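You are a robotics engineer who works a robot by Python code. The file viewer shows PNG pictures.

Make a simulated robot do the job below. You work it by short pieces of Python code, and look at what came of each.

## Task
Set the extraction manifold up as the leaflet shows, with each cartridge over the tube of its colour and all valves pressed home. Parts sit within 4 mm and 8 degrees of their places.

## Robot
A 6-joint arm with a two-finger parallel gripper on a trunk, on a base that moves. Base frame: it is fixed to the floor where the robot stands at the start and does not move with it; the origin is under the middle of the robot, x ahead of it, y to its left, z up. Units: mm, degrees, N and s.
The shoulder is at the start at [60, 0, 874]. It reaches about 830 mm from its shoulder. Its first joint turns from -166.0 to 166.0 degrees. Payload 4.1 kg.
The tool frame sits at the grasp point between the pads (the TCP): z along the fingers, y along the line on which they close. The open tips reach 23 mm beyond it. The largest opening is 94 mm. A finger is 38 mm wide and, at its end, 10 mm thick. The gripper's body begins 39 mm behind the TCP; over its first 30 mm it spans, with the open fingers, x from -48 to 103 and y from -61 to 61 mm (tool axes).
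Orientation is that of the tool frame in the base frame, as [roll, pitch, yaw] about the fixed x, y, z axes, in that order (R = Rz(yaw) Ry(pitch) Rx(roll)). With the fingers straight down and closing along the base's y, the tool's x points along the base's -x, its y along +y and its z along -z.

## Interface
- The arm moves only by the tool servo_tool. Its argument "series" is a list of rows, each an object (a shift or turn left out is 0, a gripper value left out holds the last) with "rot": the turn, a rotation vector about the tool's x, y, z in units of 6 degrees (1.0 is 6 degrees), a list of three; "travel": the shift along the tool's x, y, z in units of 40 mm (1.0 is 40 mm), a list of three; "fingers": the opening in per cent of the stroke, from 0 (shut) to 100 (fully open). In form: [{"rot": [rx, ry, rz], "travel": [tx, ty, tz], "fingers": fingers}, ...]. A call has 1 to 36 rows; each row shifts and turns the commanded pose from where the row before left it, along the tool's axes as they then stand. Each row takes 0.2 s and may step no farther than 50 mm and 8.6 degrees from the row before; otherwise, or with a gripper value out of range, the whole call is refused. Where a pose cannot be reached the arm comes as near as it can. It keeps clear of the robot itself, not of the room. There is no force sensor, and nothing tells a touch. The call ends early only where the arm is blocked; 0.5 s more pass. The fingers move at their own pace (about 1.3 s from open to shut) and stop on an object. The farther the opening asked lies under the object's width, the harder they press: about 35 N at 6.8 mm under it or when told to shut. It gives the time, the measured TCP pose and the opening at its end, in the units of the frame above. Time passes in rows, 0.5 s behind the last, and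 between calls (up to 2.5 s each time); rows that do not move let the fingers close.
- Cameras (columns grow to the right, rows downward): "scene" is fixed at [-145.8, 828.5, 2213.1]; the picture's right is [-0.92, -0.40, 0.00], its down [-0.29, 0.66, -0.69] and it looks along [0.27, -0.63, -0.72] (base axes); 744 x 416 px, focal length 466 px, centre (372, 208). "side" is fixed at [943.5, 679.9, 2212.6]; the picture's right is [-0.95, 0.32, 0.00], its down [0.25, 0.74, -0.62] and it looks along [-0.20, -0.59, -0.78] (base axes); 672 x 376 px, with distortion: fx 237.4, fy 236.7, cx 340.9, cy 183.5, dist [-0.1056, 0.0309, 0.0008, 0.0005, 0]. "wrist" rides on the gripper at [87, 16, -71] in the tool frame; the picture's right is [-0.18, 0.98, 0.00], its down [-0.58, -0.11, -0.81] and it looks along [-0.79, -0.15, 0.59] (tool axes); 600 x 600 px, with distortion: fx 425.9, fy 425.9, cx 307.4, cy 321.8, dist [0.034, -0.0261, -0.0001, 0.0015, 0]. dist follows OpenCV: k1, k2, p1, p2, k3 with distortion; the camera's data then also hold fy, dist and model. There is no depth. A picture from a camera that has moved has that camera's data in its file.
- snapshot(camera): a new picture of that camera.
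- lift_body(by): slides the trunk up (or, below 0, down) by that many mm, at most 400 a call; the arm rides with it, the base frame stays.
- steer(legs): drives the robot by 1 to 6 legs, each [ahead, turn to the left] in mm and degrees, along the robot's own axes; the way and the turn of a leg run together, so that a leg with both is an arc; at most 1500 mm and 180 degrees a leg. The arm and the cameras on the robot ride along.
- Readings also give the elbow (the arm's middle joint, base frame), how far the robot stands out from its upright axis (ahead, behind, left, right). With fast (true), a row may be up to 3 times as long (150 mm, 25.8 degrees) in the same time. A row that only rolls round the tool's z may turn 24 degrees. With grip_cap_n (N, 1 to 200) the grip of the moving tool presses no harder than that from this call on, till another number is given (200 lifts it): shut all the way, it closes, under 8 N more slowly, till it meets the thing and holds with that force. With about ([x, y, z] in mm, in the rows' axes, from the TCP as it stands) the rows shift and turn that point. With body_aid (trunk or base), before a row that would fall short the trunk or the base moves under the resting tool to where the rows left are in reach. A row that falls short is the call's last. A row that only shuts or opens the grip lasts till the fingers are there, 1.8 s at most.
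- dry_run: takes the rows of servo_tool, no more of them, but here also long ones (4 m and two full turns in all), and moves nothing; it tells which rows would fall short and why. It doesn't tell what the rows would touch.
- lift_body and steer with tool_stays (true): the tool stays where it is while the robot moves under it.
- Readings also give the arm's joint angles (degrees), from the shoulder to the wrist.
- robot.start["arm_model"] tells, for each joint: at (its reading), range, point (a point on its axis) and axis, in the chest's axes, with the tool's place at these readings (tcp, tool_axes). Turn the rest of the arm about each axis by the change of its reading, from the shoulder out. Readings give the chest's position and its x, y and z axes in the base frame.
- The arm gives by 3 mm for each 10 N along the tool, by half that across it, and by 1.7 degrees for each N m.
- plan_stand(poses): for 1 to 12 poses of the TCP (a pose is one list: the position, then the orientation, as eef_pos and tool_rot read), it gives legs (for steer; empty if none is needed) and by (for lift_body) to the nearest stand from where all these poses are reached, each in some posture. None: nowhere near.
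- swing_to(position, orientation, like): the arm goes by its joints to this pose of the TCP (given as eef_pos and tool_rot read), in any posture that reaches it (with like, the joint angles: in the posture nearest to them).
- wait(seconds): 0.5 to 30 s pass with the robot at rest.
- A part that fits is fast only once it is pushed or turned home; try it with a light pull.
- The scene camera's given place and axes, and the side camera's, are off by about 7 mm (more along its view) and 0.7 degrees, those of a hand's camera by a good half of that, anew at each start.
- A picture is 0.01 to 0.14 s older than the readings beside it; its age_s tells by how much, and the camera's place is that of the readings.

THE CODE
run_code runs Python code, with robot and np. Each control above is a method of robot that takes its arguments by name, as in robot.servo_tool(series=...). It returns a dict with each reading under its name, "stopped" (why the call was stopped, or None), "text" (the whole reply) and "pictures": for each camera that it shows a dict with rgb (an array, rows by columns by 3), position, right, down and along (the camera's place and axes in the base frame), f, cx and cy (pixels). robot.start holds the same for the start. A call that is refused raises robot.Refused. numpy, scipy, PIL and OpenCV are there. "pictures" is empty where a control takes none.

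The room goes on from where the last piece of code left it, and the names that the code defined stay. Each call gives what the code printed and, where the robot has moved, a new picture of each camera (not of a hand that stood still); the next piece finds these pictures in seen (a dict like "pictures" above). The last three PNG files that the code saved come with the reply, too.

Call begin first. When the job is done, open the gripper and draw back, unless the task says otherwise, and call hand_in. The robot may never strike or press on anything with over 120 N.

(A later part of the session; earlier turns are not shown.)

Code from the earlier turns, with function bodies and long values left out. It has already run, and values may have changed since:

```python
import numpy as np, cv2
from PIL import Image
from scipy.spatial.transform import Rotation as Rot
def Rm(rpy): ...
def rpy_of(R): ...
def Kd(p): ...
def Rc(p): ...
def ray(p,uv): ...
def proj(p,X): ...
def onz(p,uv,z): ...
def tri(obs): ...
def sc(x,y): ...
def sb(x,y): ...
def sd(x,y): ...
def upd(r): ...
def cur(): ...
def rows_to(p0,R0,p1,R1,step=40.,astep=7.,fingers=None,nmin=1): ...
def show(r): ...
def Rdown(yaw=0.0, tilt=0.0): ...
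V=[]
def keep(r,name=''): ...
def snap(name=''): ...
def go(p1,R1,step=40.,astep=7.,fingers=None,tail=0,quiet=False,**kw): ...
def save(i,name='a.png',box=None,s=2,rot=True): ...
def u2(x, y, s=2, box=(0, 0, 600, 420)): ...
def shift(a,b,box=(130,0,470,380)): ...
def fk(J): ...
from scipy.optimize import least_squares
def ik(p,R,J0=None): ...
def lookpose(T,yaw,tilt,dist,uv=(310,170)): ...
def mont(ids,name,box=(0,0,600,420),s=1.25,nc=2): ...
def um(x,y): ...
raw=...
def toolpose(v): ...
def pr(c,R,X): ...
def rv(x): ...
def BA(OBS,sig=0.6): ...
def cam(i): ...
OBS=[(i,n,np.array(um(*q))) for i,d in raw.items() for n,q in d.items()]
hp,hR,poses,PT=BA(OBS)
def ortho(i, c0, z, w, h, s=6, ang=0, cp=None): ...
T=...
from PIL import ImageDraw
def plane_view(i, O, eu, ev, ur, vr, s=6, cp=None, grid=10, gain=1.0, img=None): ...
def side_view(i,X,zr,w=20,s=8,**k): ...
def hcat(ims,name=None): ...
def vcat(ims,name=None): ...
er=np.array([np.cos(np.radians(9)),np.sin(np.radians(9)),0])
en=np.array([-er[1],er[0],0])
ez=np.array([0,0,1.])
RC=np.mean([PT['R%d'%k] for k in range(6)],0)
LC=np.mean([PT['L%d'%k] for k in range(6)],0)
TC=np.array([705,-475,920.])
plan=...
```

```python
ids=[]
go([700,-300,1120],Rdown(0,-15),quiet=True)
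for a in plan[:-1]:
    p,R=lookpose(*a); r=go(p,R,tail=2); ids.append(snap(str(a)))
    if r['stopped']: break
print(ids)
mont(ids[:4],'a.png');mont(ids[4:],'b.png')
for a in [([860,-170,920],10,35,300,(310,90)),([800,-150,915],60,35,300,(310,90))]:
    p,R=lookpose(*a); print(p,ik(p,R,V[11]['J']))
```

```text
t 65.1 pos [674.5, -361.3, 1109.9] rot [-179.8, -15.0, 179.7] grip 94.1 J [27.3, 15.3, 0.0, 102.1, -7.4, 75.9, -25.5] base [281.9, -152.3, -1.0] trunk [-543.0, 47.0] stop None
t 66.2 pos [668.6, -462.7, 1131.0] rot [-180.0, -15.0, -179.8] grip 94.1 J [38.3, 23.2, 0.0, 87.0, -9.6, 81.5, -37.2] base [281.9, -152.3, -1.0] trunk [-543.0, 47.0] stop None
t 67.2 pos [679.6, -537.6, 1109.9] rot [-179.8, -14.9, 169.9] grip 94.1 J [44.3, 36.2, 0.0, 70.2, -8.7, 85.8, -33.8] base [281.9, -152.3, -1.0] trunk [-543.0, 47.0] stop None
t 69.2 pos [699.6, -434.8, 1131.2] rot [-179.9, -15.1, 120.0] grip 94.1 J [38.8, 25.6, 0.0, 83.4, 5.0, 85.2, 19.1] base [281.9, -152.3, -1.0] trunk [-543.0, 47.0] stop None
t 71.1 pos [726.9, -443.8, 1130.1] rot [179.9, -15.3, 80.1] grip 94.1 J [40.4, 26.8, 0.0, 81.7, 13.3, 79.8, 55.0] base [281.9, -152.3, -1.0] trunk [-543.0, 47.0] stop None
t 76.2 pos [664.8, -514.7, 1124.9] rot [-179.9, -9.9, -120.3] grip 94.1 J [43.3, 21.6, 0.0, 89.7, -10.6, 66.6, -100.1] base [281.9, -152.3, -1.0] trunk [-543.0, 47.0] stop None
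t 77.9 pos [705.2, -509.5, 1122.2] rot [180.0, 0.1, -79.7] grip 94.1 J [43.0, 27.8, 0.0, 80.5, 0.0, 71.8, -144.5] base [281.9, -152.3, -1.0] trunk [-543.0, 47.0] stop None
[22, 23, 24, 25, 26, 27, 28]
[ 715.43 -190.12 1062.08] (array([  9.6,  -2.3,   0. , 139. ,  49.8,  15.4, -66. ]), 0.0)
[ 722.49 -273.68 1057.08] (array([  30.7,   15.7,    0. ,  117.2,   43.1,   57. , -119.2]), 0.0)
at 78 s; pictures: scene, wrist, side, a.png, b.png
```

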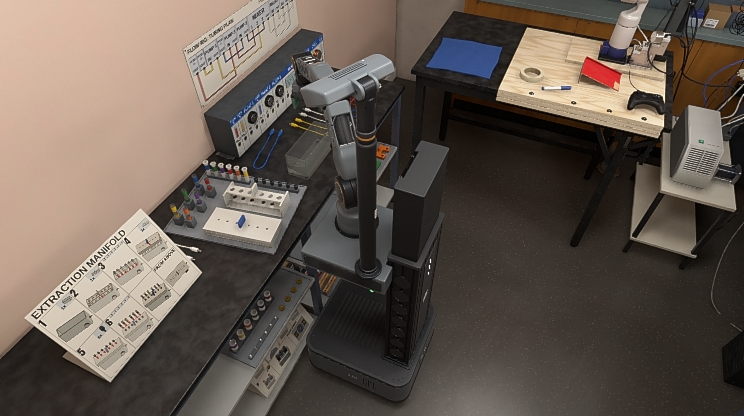

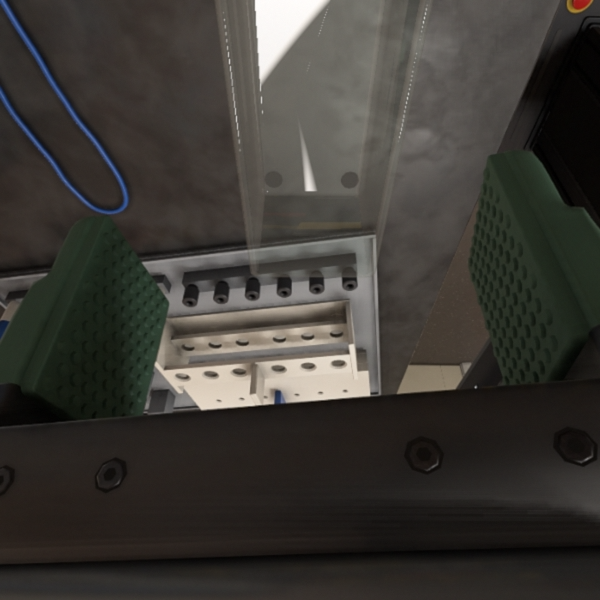

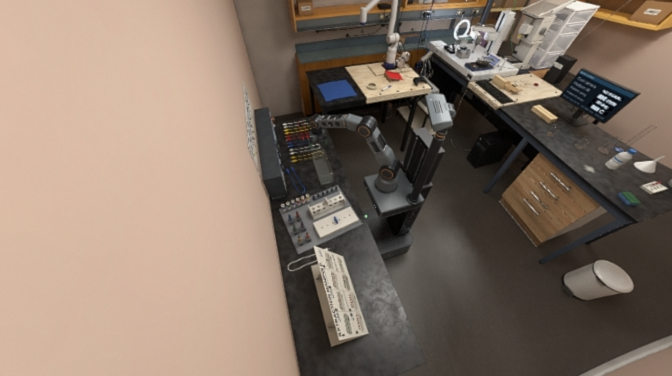

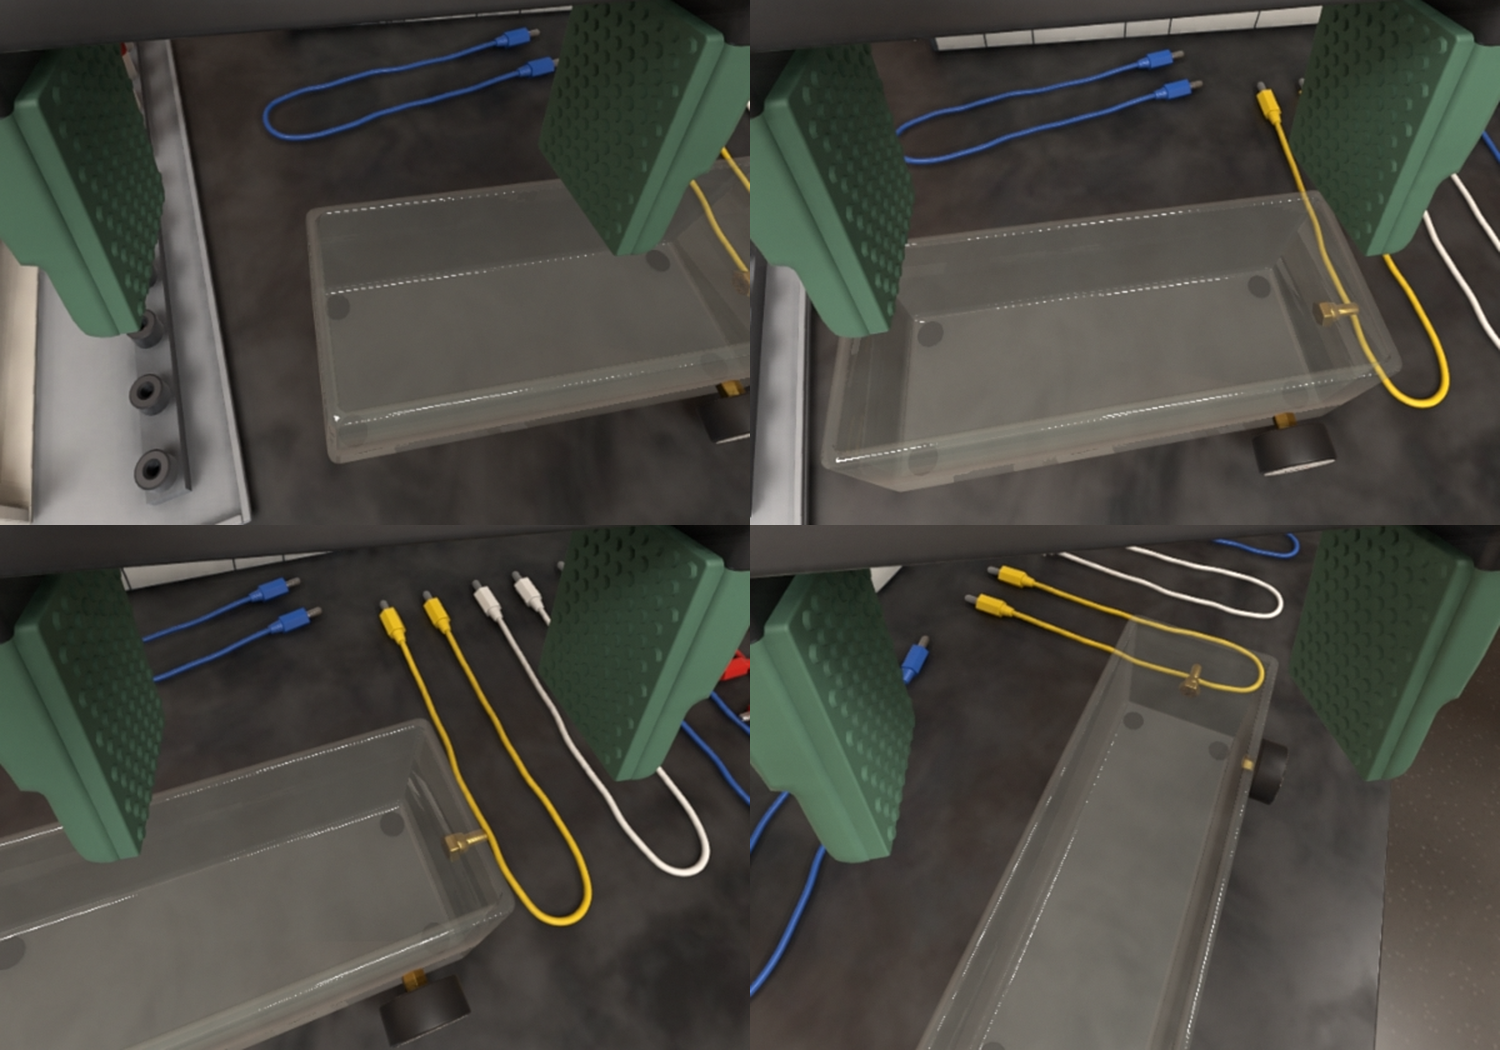

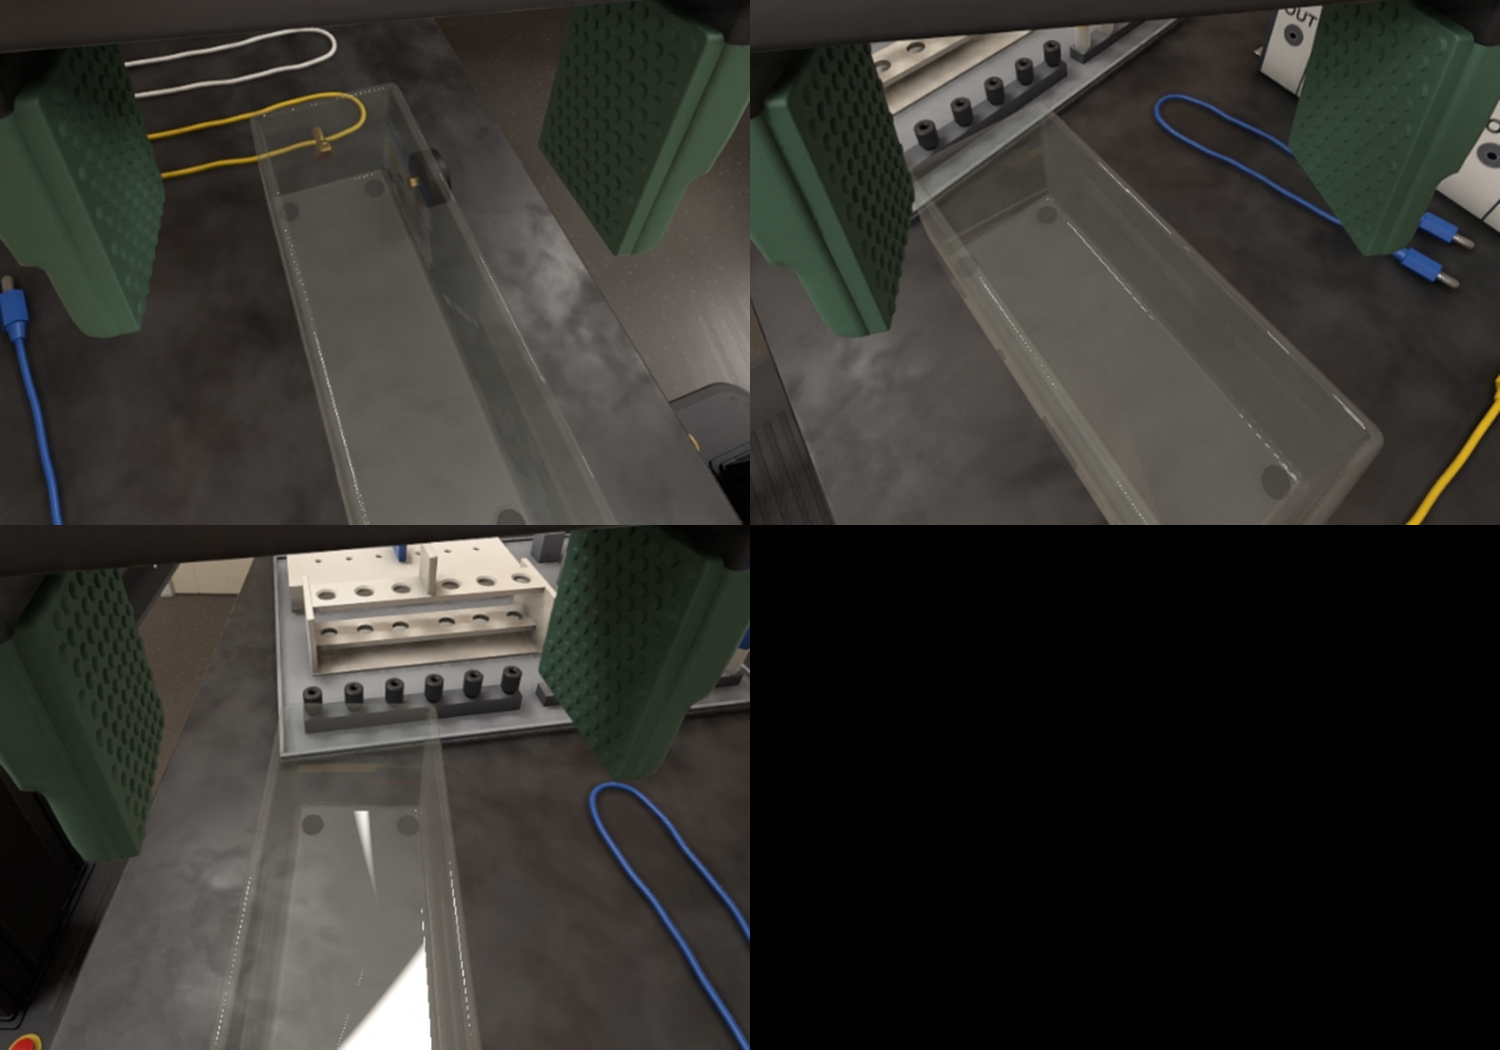

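```python
raw.update({22:dict(F1=(338,306),F3=(658,260),W0=(153,466),W1=(146,391)),23:dict(F1=(930,333),F3=(1259,287),F0=(924,461)),24:dict(F1=(9,952),F3=(392,823)),
25:dict(F3=(1133,721),F2=(1218,751)),26:dict(F3=(290,211),F2=(374,188)),27:dict(F1=(1047,215),F0=(965,266),F3=(1276,481),W1=(924,128),W2=(961,104),W3=(994,83),W4=(1024,64),W5=(1052,47)),
28:dict(F0=(312,825),F1=(408,825),W0=(312,692),W1=(353,688),W2=(394,683),W3=(434,679),W4=(473,675),W5=(512,671),R0=(326,594),R1=(364,591),R2=(401,588),R3=(450,584),R4=(486,581),R5=(521,578))})
ids=[]
go([720,-400,1130],Rdown(75,15),quiet=True)
for a in [([800,-130,915],75,35,330,(310,90)),([820,-150,915],-70,35,300,(310,90))]:
    p,R=lookpose(*a); print(p,ik(p,R))
    if ids: go([780,-150,1110],Rdown(0,0),quiet=True)
    r=go(p,R,tail=2); ids.append(snap(str(a)))
print(ids); mont(ids,'a.png')
```

```text
[ 748.34 -293.96 1072.1 ] (array([  30.6,   23.2,    0. ,  102.9,   35.9,   69.5, -124.4]), 0.0)
t 80.8 pos [748.2, -291.6, 1071.3] rot [179.9, 35.0, -105.1] grip 94.1 J [30.5, 22.9, 0.0, 103.1, 36.0, 69.6, -124.2] base [281.9, -152.3, -1.0] trunk [-543.0, 47.0] stop None
[ 775.08  -11.13 1057.08] (array([-32. ,  27.3,   0. ,  99.4, 142. , -66.2, -59.3]), 0.0)
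t 86.3 pos [774.3, -10.4, 1058.0] rot [179.8, 34.9, 109.9] grip 94.1 J [-32.2, 26.8, 0.0, 99.7, -37.9, 66.3, 120.7] base [281.9, -152.3, -1.0] trunk [-543.0, 47.0] stop None
[29, 30]
at 86 s; pictures: scene, wrist, side, a.png
```

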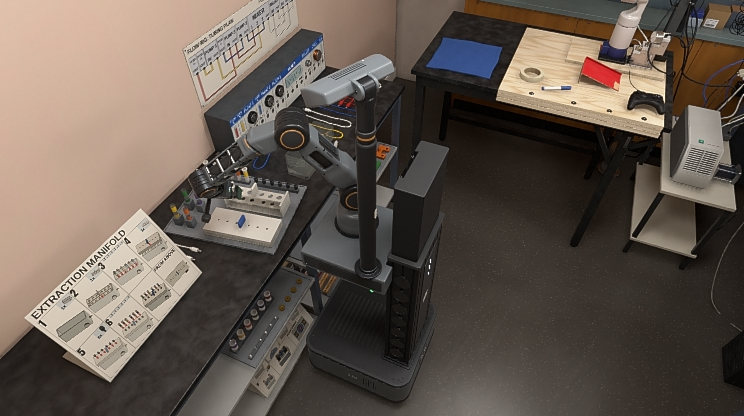

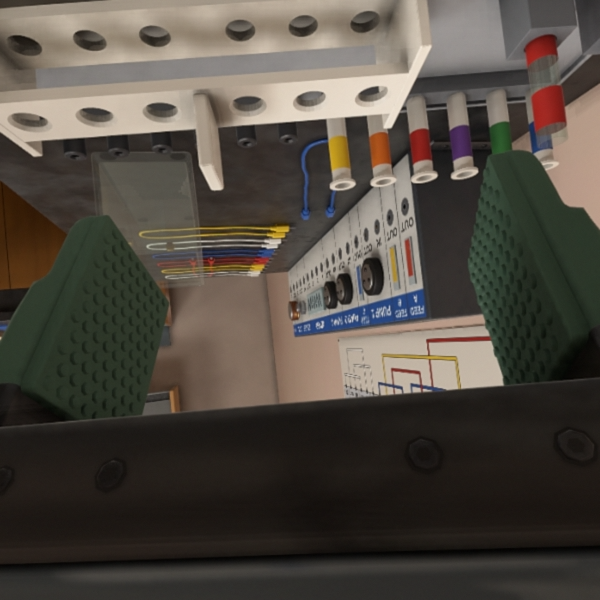

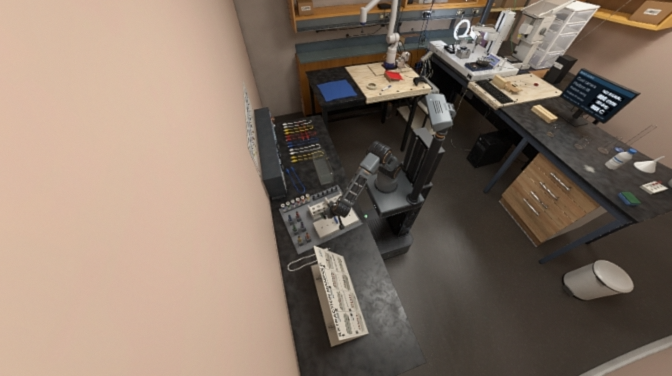

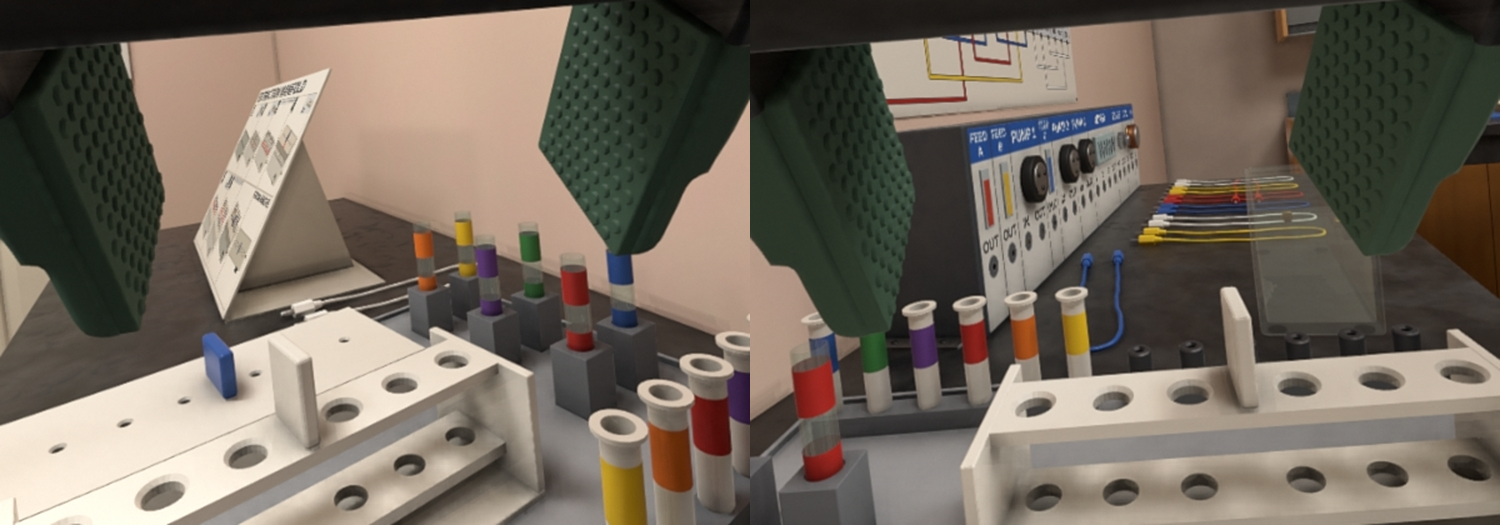

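```python
raw.update({29:dict(L0=(57,447),L1=(125,423),L2=(184,400),L3=(255,373),L5=(344,340),R1=(161,492),R2=(246,454),R3=(341,409),R4=(399,383),R5=(451,359),C0=(618,425),C1=(667,393),C2=(707,364),Ty=(462,214),Tp=(485,239),Tg=(528,226),Tr=(573,259)),
30:dict(R5=(1036,404),R4=(1113,398),R3=(1190,392),R2=(1300,384),R1=(1381,377),R0=(1463,371),C0=(1071,291),C1=(1021,296),C2=(970,301),C3=(919,305),W5=(1139,349),W4=(1191,344),W2=(1298,337),W1=(1352,333),W0=(1406,329),Tr=(810,351))})
OBS=[(i,n,np.array(um(*q))) for i,d in raw.items() for n,q in d.items()]
hp,hR,poses,PT=BA(OBS)
for i,n,uv in OBS:
    if n in PT:
        e=pr(*cam(i),PT[n])[0]-uv
        if np.linalg.norm(e)>1.3: print(i,n,e)
for n in PT: print(n,PT[n])
print(hp)
RC=np.mean([PT['R%d'%k] for k in range(6)],0); LC=np.mean([PT['L%d'%k] for k in range(6)],0); print(RC,LC)
TC=np.mean([PT['F%d'%k] for k in range(4)],0); et=(PT['F2']+PT['F3']-PT['F0']-PT['F1']); et[2]=0; et/=np.linalg.norm(et); em=np.array([-et[1],et[0],0]); print(TC,et,np.degrees(np.arctan2(et[1],et[0])))
vcat([plane_view(i,[TC[0],TC[1],972],et,em,(-145,145),(-65,65),3.5,gain=2) for i in (23,22,27)],'a.png')
hcat([plane_view(i,[TC[0],TC[1],0]+sg*125*et,em,ez,(-65,65),(850,990),4.5,gain=2) for i,sg in ((30,-1),(28,-1),(26,1))],'b.png')
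hcat([plane_view(i,np.array([C[0],C[1],0])-4*er,en,ez,(-60,60),(850,990),4.5) for i,C in ((29,RC),(29,LC),(4,LC))],'c.png')
```

```text
he [-4.45  0.62  4.42  0.3   0.47 -0.14] sd [0.31 0.37 0.7  0.06 0.07 0.05] rms px 0.47939622102412693 pose rms [0.39 0.35 0.33 0.05 0.05 0.04]
11 R1 [-1.37  0.46]
11 R2 [ 0.92 -0.98]
16 R5 [0.33 1.37]
19 R5 [1.67 0.71]
19 Tr [-0.51 -1.52]
21 R1 [-1.22  0.97]
21 R0 [ 1.09 -1.57]
29 R5 [-0.79 -1.23]
29 Ty [-0.85  1.02]
30 Tr [0.01 2.  ]
C0 [ 864.42 -235.02  944.89]
C1 [ 898.13 -230.1   944.8 ]
C2 [ 931.56 -224.87  944.94]
C3 [ 965.24 -219.44  944.98]
C4 [ 998.85 -214.22  944.19]
F0 [ 661.78 -361.98  860.59]
F1 [ 730.81 -362.8   861.22]
F2 [ 660.24 -582.46  860.03]
F3 [ 727.53 -582.16  862.61]
L0 [643.95 -31.82 900.33]
L1 [679.48 -26.18 899.74]
L2 [714.74 -20.33 899.84]
L3 [762.68 -12.81 899.74]
L4 [797.99  -7.39 899.67]
L5 [833.67  -1.5  899.48]
R0 [ 663.17 -161.19  931.26]
R1 [ 698.37 -155.22  931.51]
R2 [ 734.14 -149.99  931.46]
R3 [ 782.27 -142.47  931.47]
R4 [ 817.12 -136.73  931.58]
R5 [ 852.73 -131.49  931.18]
Tb [1006.68 -111.62  965.1 ]
Tg [995.28 -32.31 965.16]
Tp [945.35 -40.81 965.06]
Tr [ 957.62 -119.22  964.73]
Ty [982.04  44.7  966.08]
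W0 [ 657.19 -267.42  902.9 ]
W1 [ 690.37 -261.91  902.75]
W2 [ 724.05 -256.83  902.92]
W3 [ 757.77 -251.57  902.76]
W4 [ 791.12 -246.48  903.04]
W5 [ 824.79 -241.43  903.18]
[ 82.85  16.82 -66.78]
[ 757.97 -146.18  931.41] [738.75 -16.67 899.8 ]
[ 695.09 -472.35  861.11] [-0.01 -1.    0.  ] -90.6274990041203
at 86 s; pictures: a.png, b.png, c.png
```

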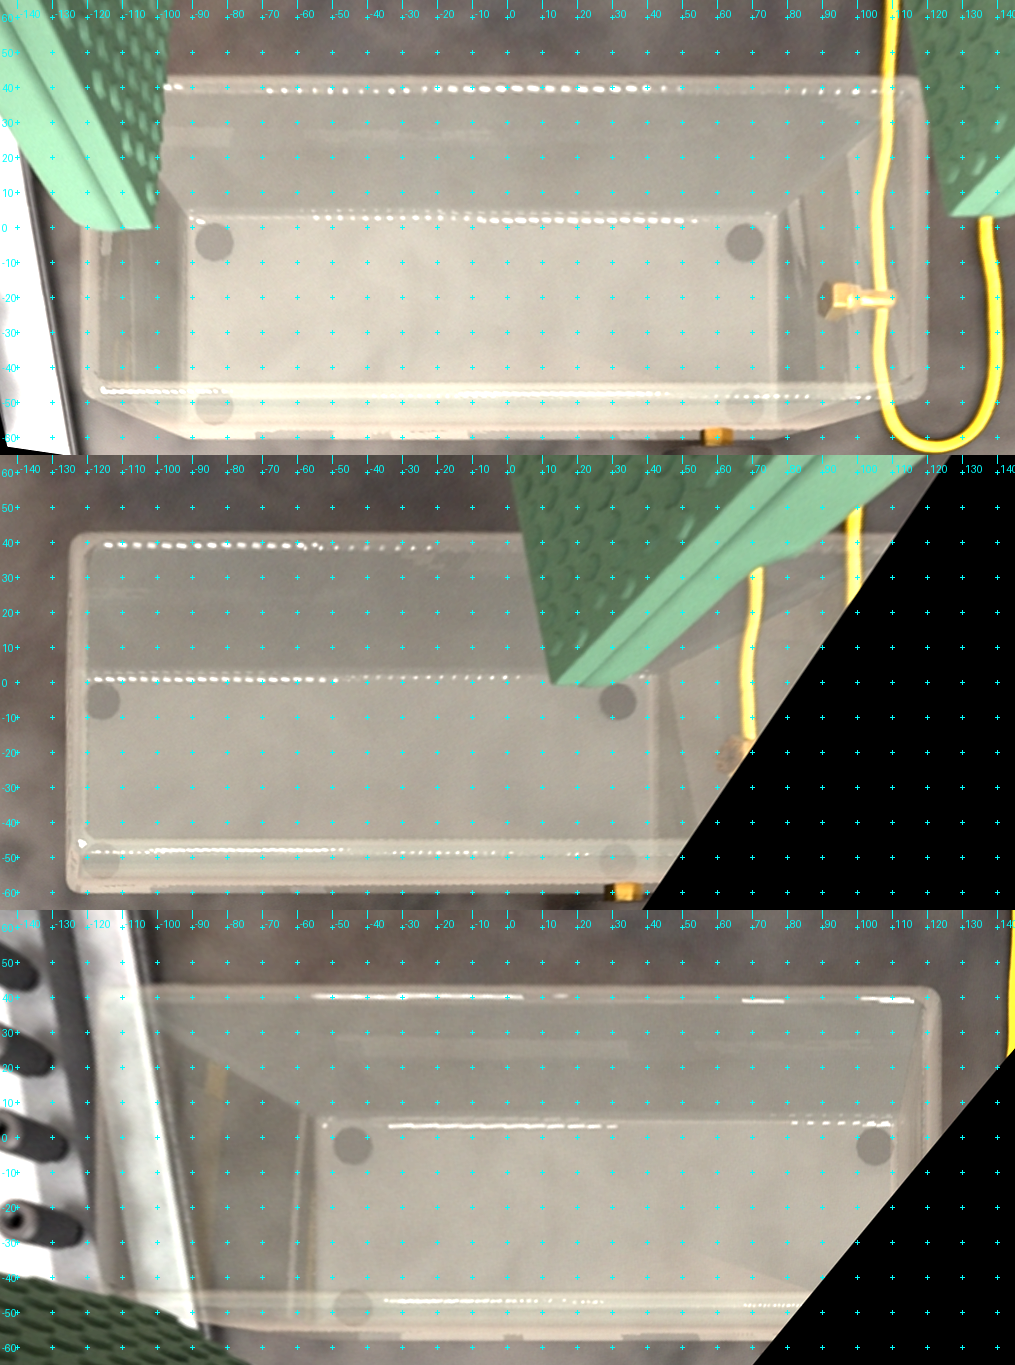

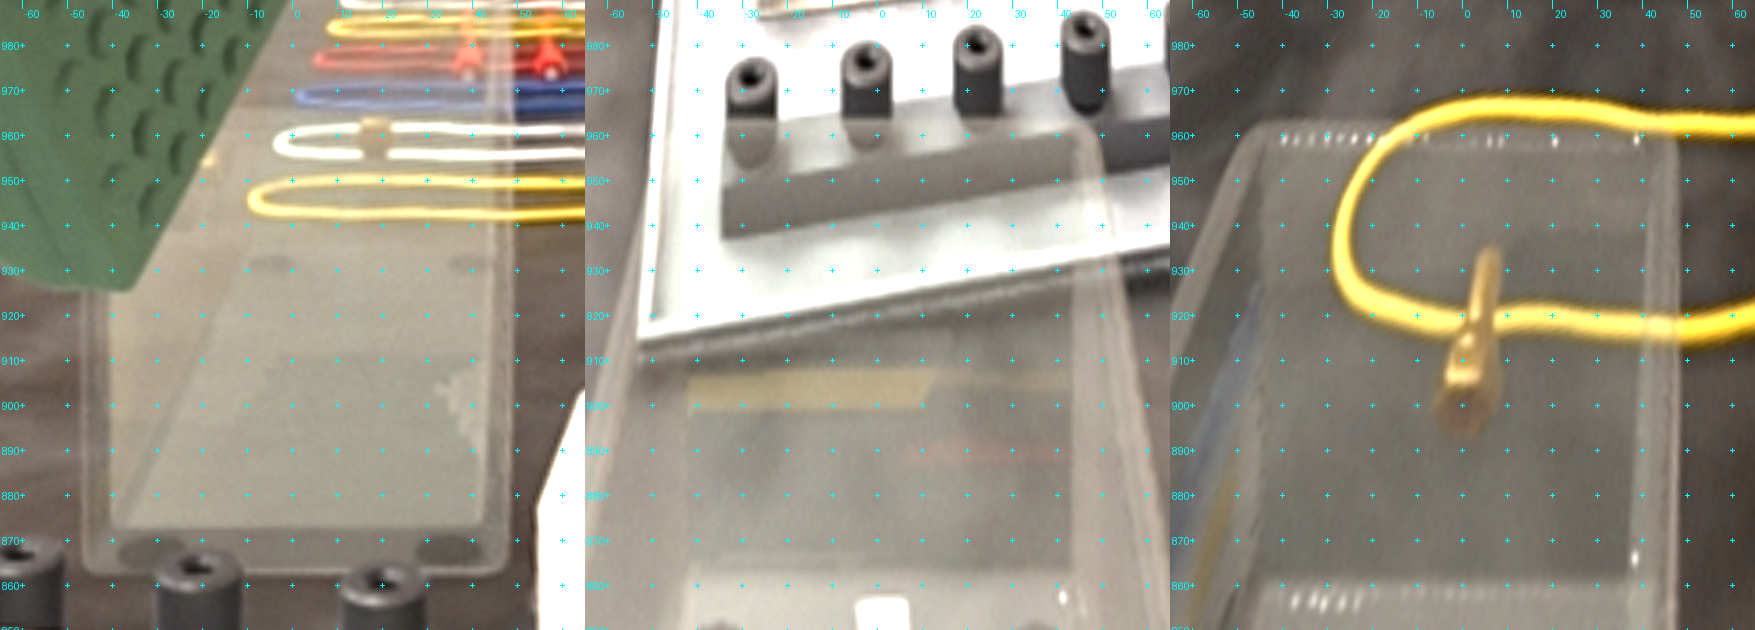

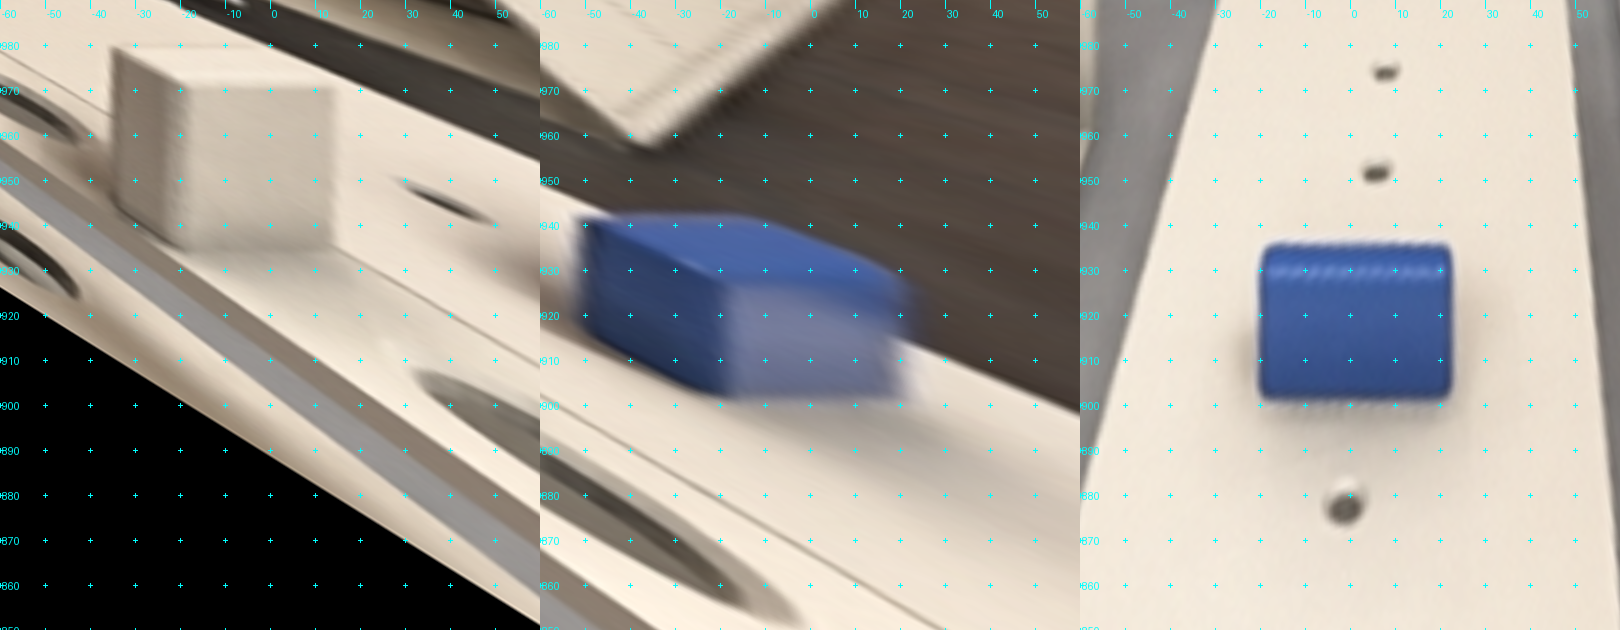

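```python
vcat([plane_view(i,[TC[0],TC[1],962],et,em,(-145,145),(-60,60),4.5,gain=2) for i in (23,22,25)],'a.png')
vcat([plane_view(i,[TC[0],TC[1],962],et,em,(-145,145),(-60,60),4.5,gain=2) for i in (24,26,27)],'b.png')
z0=lambda C:np.array([C[0],C[1],0])
vcat([plane_view(12,z0(LC)-55.5*en,er,ez,(-145,145),(850,910),4.5),plane_view(15,z0(RC)+40*en,er,ez,(-145,145),(850,940),4.5),plane_view(20,z0(RC)-40*en,er,ez,(-145,145),(850,940),4.5),plane_view(4,z0(LC)-133.5*er,en,ez,(-70,70),(850,910),4.5)],'c.png')
```

```text
at 86 s; pictures: a.png, b.png, c.png
```

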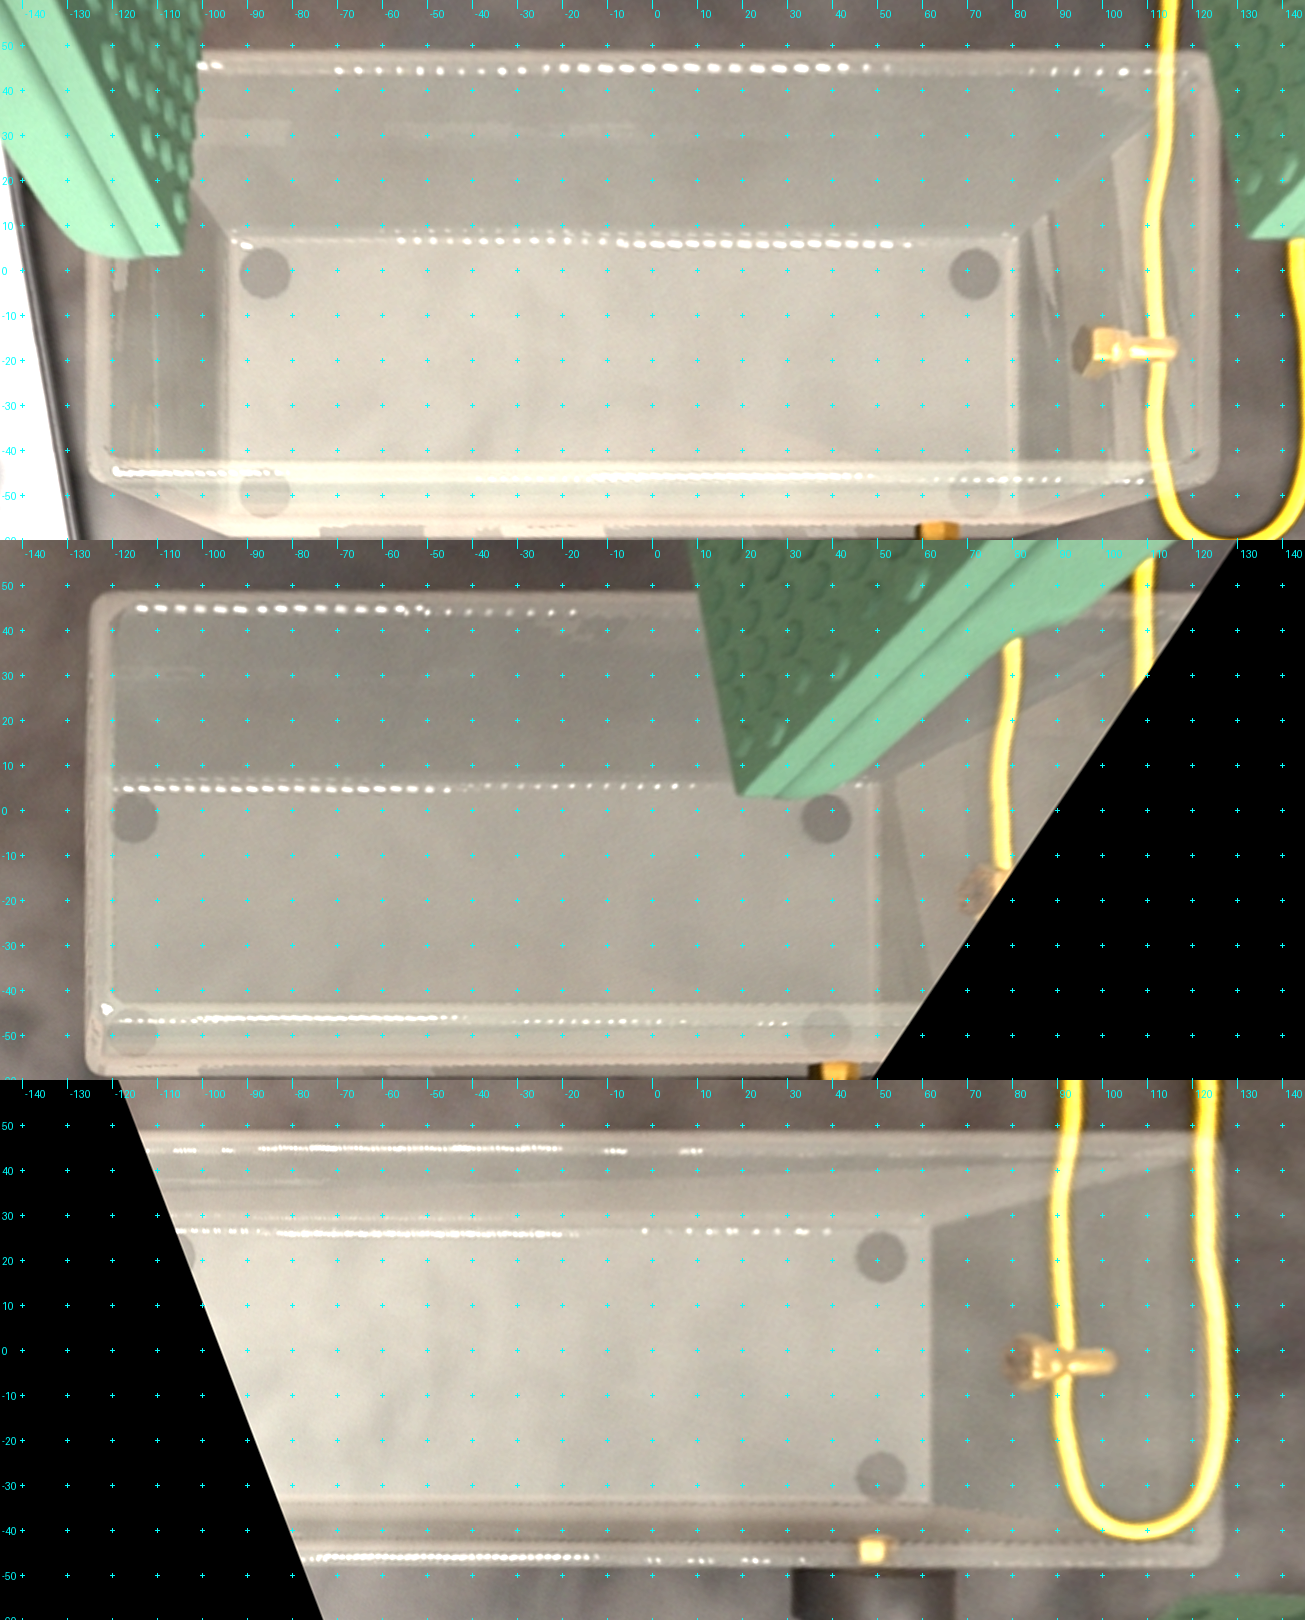

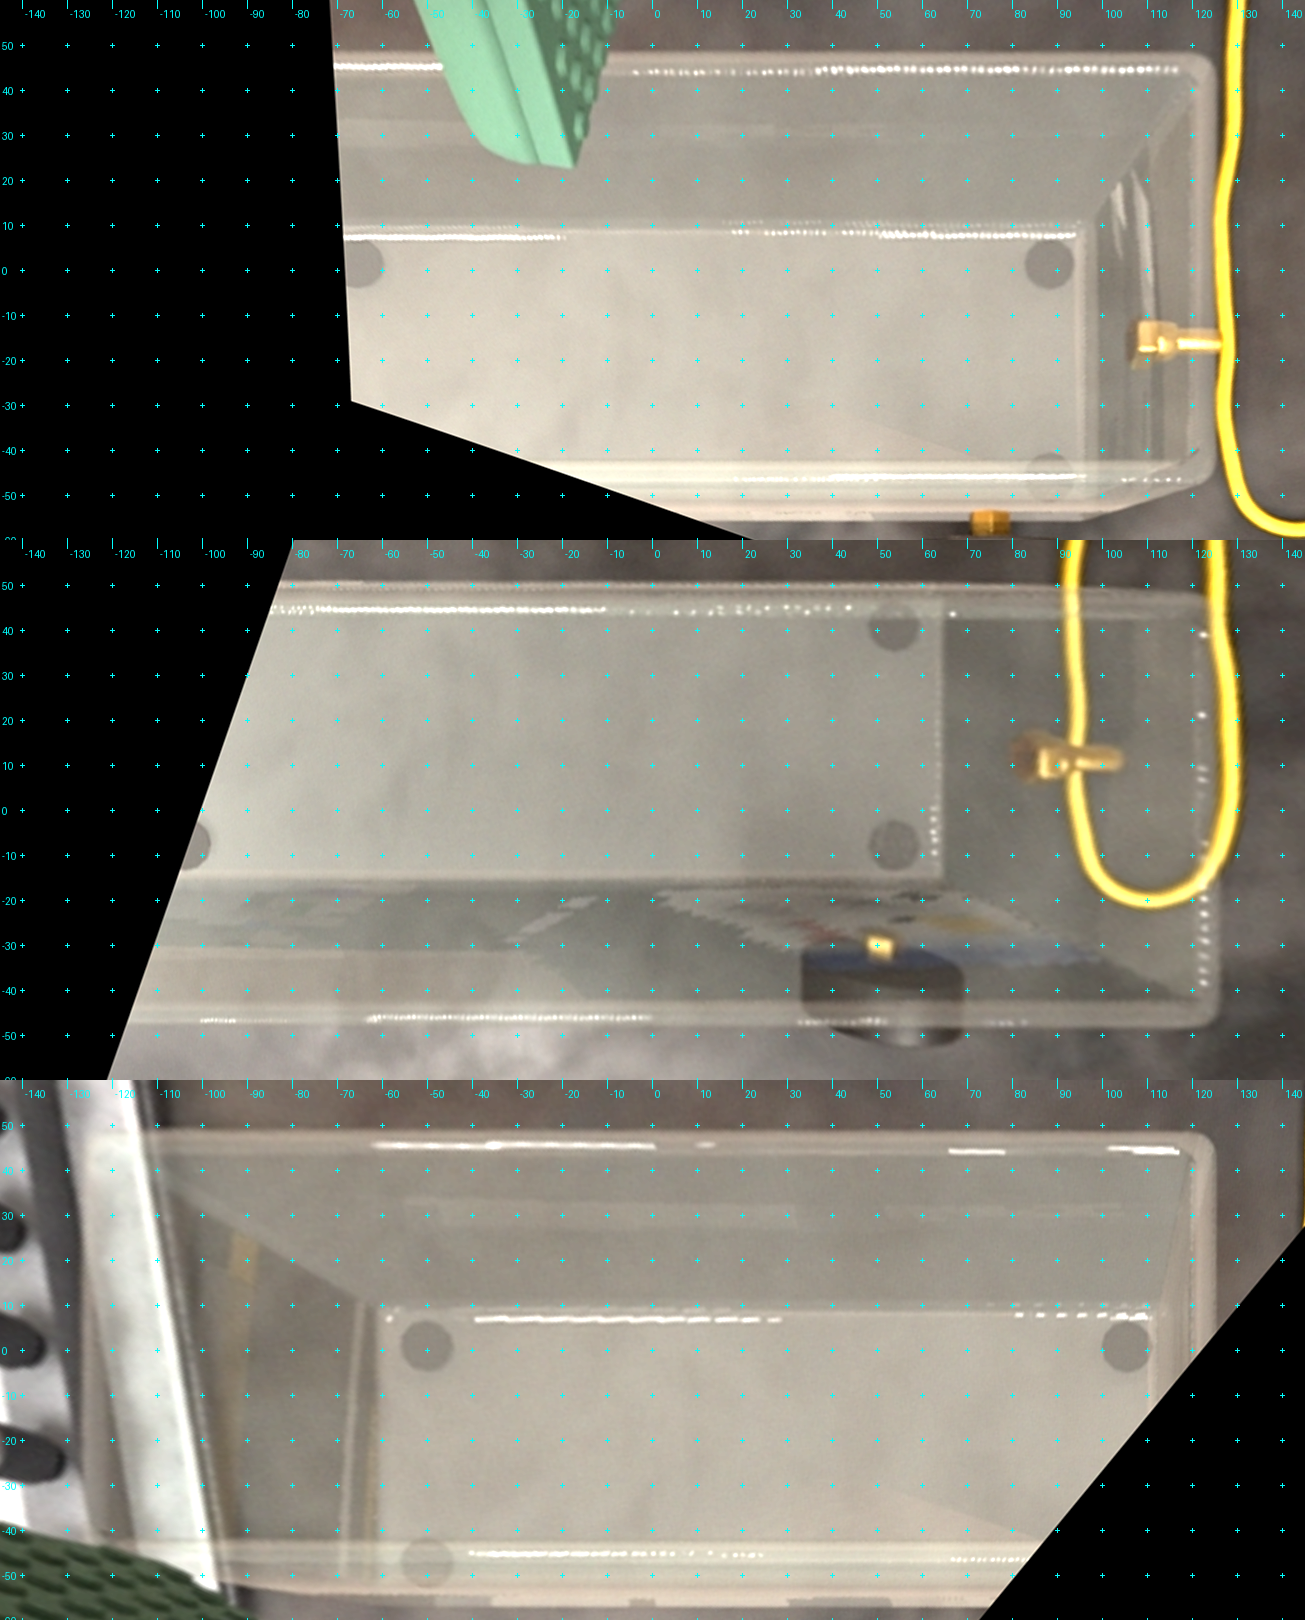

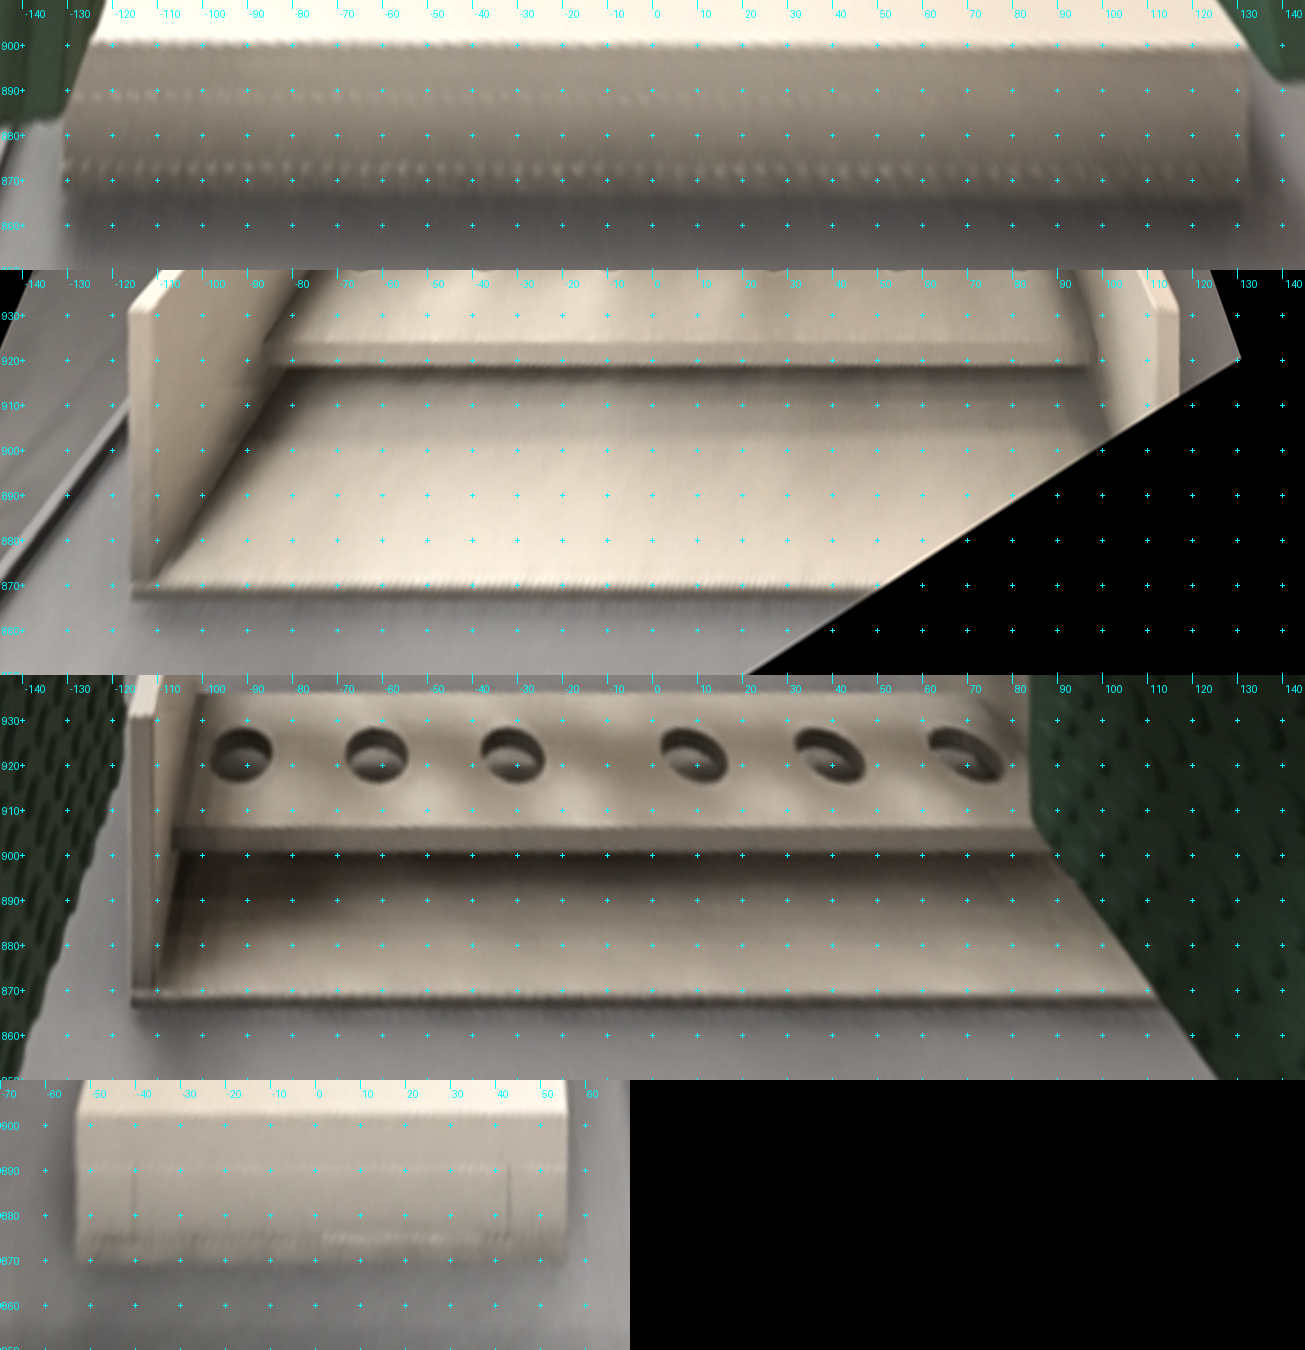

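```python
from scipy.ndimage import map_coordinates, gaussian_filter
def seg(a,b,ds=4):
    a=np.array(a,float);b=np.array(b,float);n=max(2,int(np.linalg.norm(b-a)/ds));t=(np.arange(n)+.5)/n
    return np.c_[a+t[:,None]*(b-a),np.tile((b-a)/np.linalg.norm(b-a),(n,1))]
def circ(c,r,n=16):
    a=np.arange(n)*2*np.pi/n
    return np.c_[np.array(c,float)+r*np.c_[np.cos(a),np.sin(a),0*a],-np.sin(a),np.cos(a),0*a]
HU=[-96,-60,-24,24,60,96]
M_rack=np.vstack([circ([u,0,0],10.4,20) for u in HU]+[seg([a,s*20,0],[b,s*20,0]) for s in (-1,1) for a,b in ((-108,-8),(8,108))]+[seg([s*117,-38,0],[s*117,38,0],3) for s in (-1,1)])
M_lid=np.vstack([circ([u,0,0],4.7,14) for u in HU]+[seg([-128,s*55,0],[128,s*55,0]) for s in (-1,1)]+[seg([s*132.5,-52,0],[s*132.5,52,0],3) for s in (-1,1)])
def Rz(a): return Rot.from_euler('z',a,degrees=True).as_matrix()
def place(M,c,R): return np.c_[M[:,:3]@R.T+c,M[:,3:]@R.T]
def vmask(v):
    if 'mask' in v: return v['mask']
    im=cv2.GaussianBlur(v['rgb'],(5,5),0).astype(int)
    g=((im[...,1]>im[...,0]*1.12)&(im[...,1]>im[...,2]*1.08)).astype(np.uint8)
    g=cv2.morphologyEx(g,cv2.MORPH_OPEN,np.ones((3,3),np.uint8))
    g=cv2.dilate(g,np.ones((11,11),np.uint8))>0
    yy,xx=np.mgrid[:600,:600]; g|=yy>420-xx*0.085
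    g[:4]=1;g[:,:4]=1;g[:,-4:]=1
    v['mask']=g; return g
def edges(v,c,R,M,w,thr=2.5,extra=None):
    if 'gray' not in v: v['gray']=gaussian_filter(v['rgb'].astype(float).mean(2),0.6)
    uv=pr(c,R,M[:,:3]); t=pr(c,R,M[:,:3]+.2*M[:,3:])-uv; t/=np.linalg.norm(t,axis=1)[:,None]; n=np.c_[-t[:,1],t[:,0]]
    ok=(uv>0).all(1)&(uv<599).all(1)&(((M[:,:3]-c)@R)[:,2]>20)
    m=vmask(v) if extra is None else vmask(v)|extra
    ok[ok]=~m[uv[ok,1].astype(int),uv[ok,0].astype(int)]
    s=np.arange(-w-1,w+1.01,.25); prof=0
    for a in (-1,0,1):
        q=uv[:,None]+s[None,:,None]*n[:,None]+a*t[:,None]; prof=prof+map_coordinates(v['gray'],[q[...,1],q[...,0]],order=1,mode='nearest')/3
    g=np.abs(prof[:,4:]-prof[:,:-4]); ss=s[2:-2]
    pk=(g[:,1:-1]>=g[:,2:])&(g[:,1:-1]>=g[:,:-2])&(g[:,1:-1]>thr)
    sc=np.where(pk,np.minimum(g[:,1:-1],12)*np.exp(-.5*(ss[1:-1]/(w*.6))**2),0)
    k=sc.argmax(1)+1; ok&=sc.max(1)>0; ar=np.arange(len(k))
    den=g[ar,k-1]-2*g[ar,k]+g[ar,k+1]; off=ss[k]+.25*np.clip(.5*(g[ar,k-1]-g[ar,k+1])/np.where(den==0,-1,den),-1,1)
    return ok,uv+off[:,None]*n,n
def locate(i,M,ws=(5,3,2,1.5),init=None,sp=.7,sr=.1,extra=None,verbose=False):
    v=V[i]; p0,R0=toolpose(v); x=np.zeros(6) if init is None else np.array(init,float)
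    def cp(x):
        p=p0+x[:3];R=rv(x[3:])@R0; return p+R@hp,R@hR
    for w in ws:
        ok,q,n=edges(v,*cp(x),M,w,extra=extra)
        f=lambda x:np.r_[((pr(*cp(x),M[ok,:3])-q[ok])*n[ok]).sum(1)/.8,x[:3]/sp,x[3:]/sr]
        s=least_squares(f,x,loss='soft_l1',f_scale=.6); x=s.x
    if verbose: print(i,'n',ok.sum(),'med',np.median(np.abs(s.fun[:-6]*.8)).round(2),'d',x)
    return p0+x[:3],rv(x[3:])@R0
def overlay(i,Ms,pose=None,s=2,box=(0,0,600,420),gain=1):
    p,R=pose or poses.get(i) or toolpose(V[i])
    im=Image.fromarray(np.clip(V[i]['rgb']*float(gain),0,255).astype(np.uint8)).crop(box); im=im.resize((int(im.width*s),int(im.height*s)),Image.LANCZOS); d=ImageDraw.Draw(im)
    for M,col in zip(Ms,[(255,0,0),(0,255,255),(255,0,255),(0,255,0)]):
        for u,v_ in (pr(p+R@hp,R@hR,M[:,:3])-box[:2]+.5)*s: d.rectangle([u-.6,v_-.6,u+.6,v_+.6],fill=col)
    return im.rotate(180)
aR=np.degrees(np.arctan2(*(PT['R5']-PT['R0'])[[1,0]])); aL=np.degrees(np.arctan2(*(PT['L5']-PT['L0'])[[1,0]])); print(aR,aL)
MW=np.vstack([place(M_rack,RC,Rz(aR)),place(M_lid,LC,Rz(aL))])
for i in (10,11,12,13,14,15):
    p,R=locate(i,MW,verbose=True); print('    vs BA',p-poses[i][0])
overlay(12,[MW],locate(12,MW),s=2.5).save('a.png')
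```

```text
8.9053311068579 9.078875396338493
10 n 392 med 0.17 d [-0.33 -0.73 -1.01  0.29 -0.15  0.03]
    vs BA [-0.7  -0.84 -0.73]
11 n 349 med 0.2 d [-0.86 -0.49 -0.34  0.11 -0.05  0.04]
    vs BA [-0.77 -0.12 -0.08]
12 n 432 med 0.25 d [-1.16  0.28 -0.51 -0.12 -0.17 -0.01]
    vs BA [-1.1   0.67 -0.38]
13 n 350 med 0.16 d [-0.92 -0.71 -0.32  0.33 -0.07  0.04]
    vs BA [-0.58 -0.75  0.28]
14 n 365 med 0.2 d [-0.11 -0.57  0.33  0.21 -0.06 -0.  ]
    vs BA [-0.22 -0.75  0.37]
15 n 246 med 0.2 d [-1.7  -0.45 -0.35  0.15 -0.11  0.06]
    vs BA [-0.72 -0.55 -0.08]
at 86 s; pictures: a.png
```

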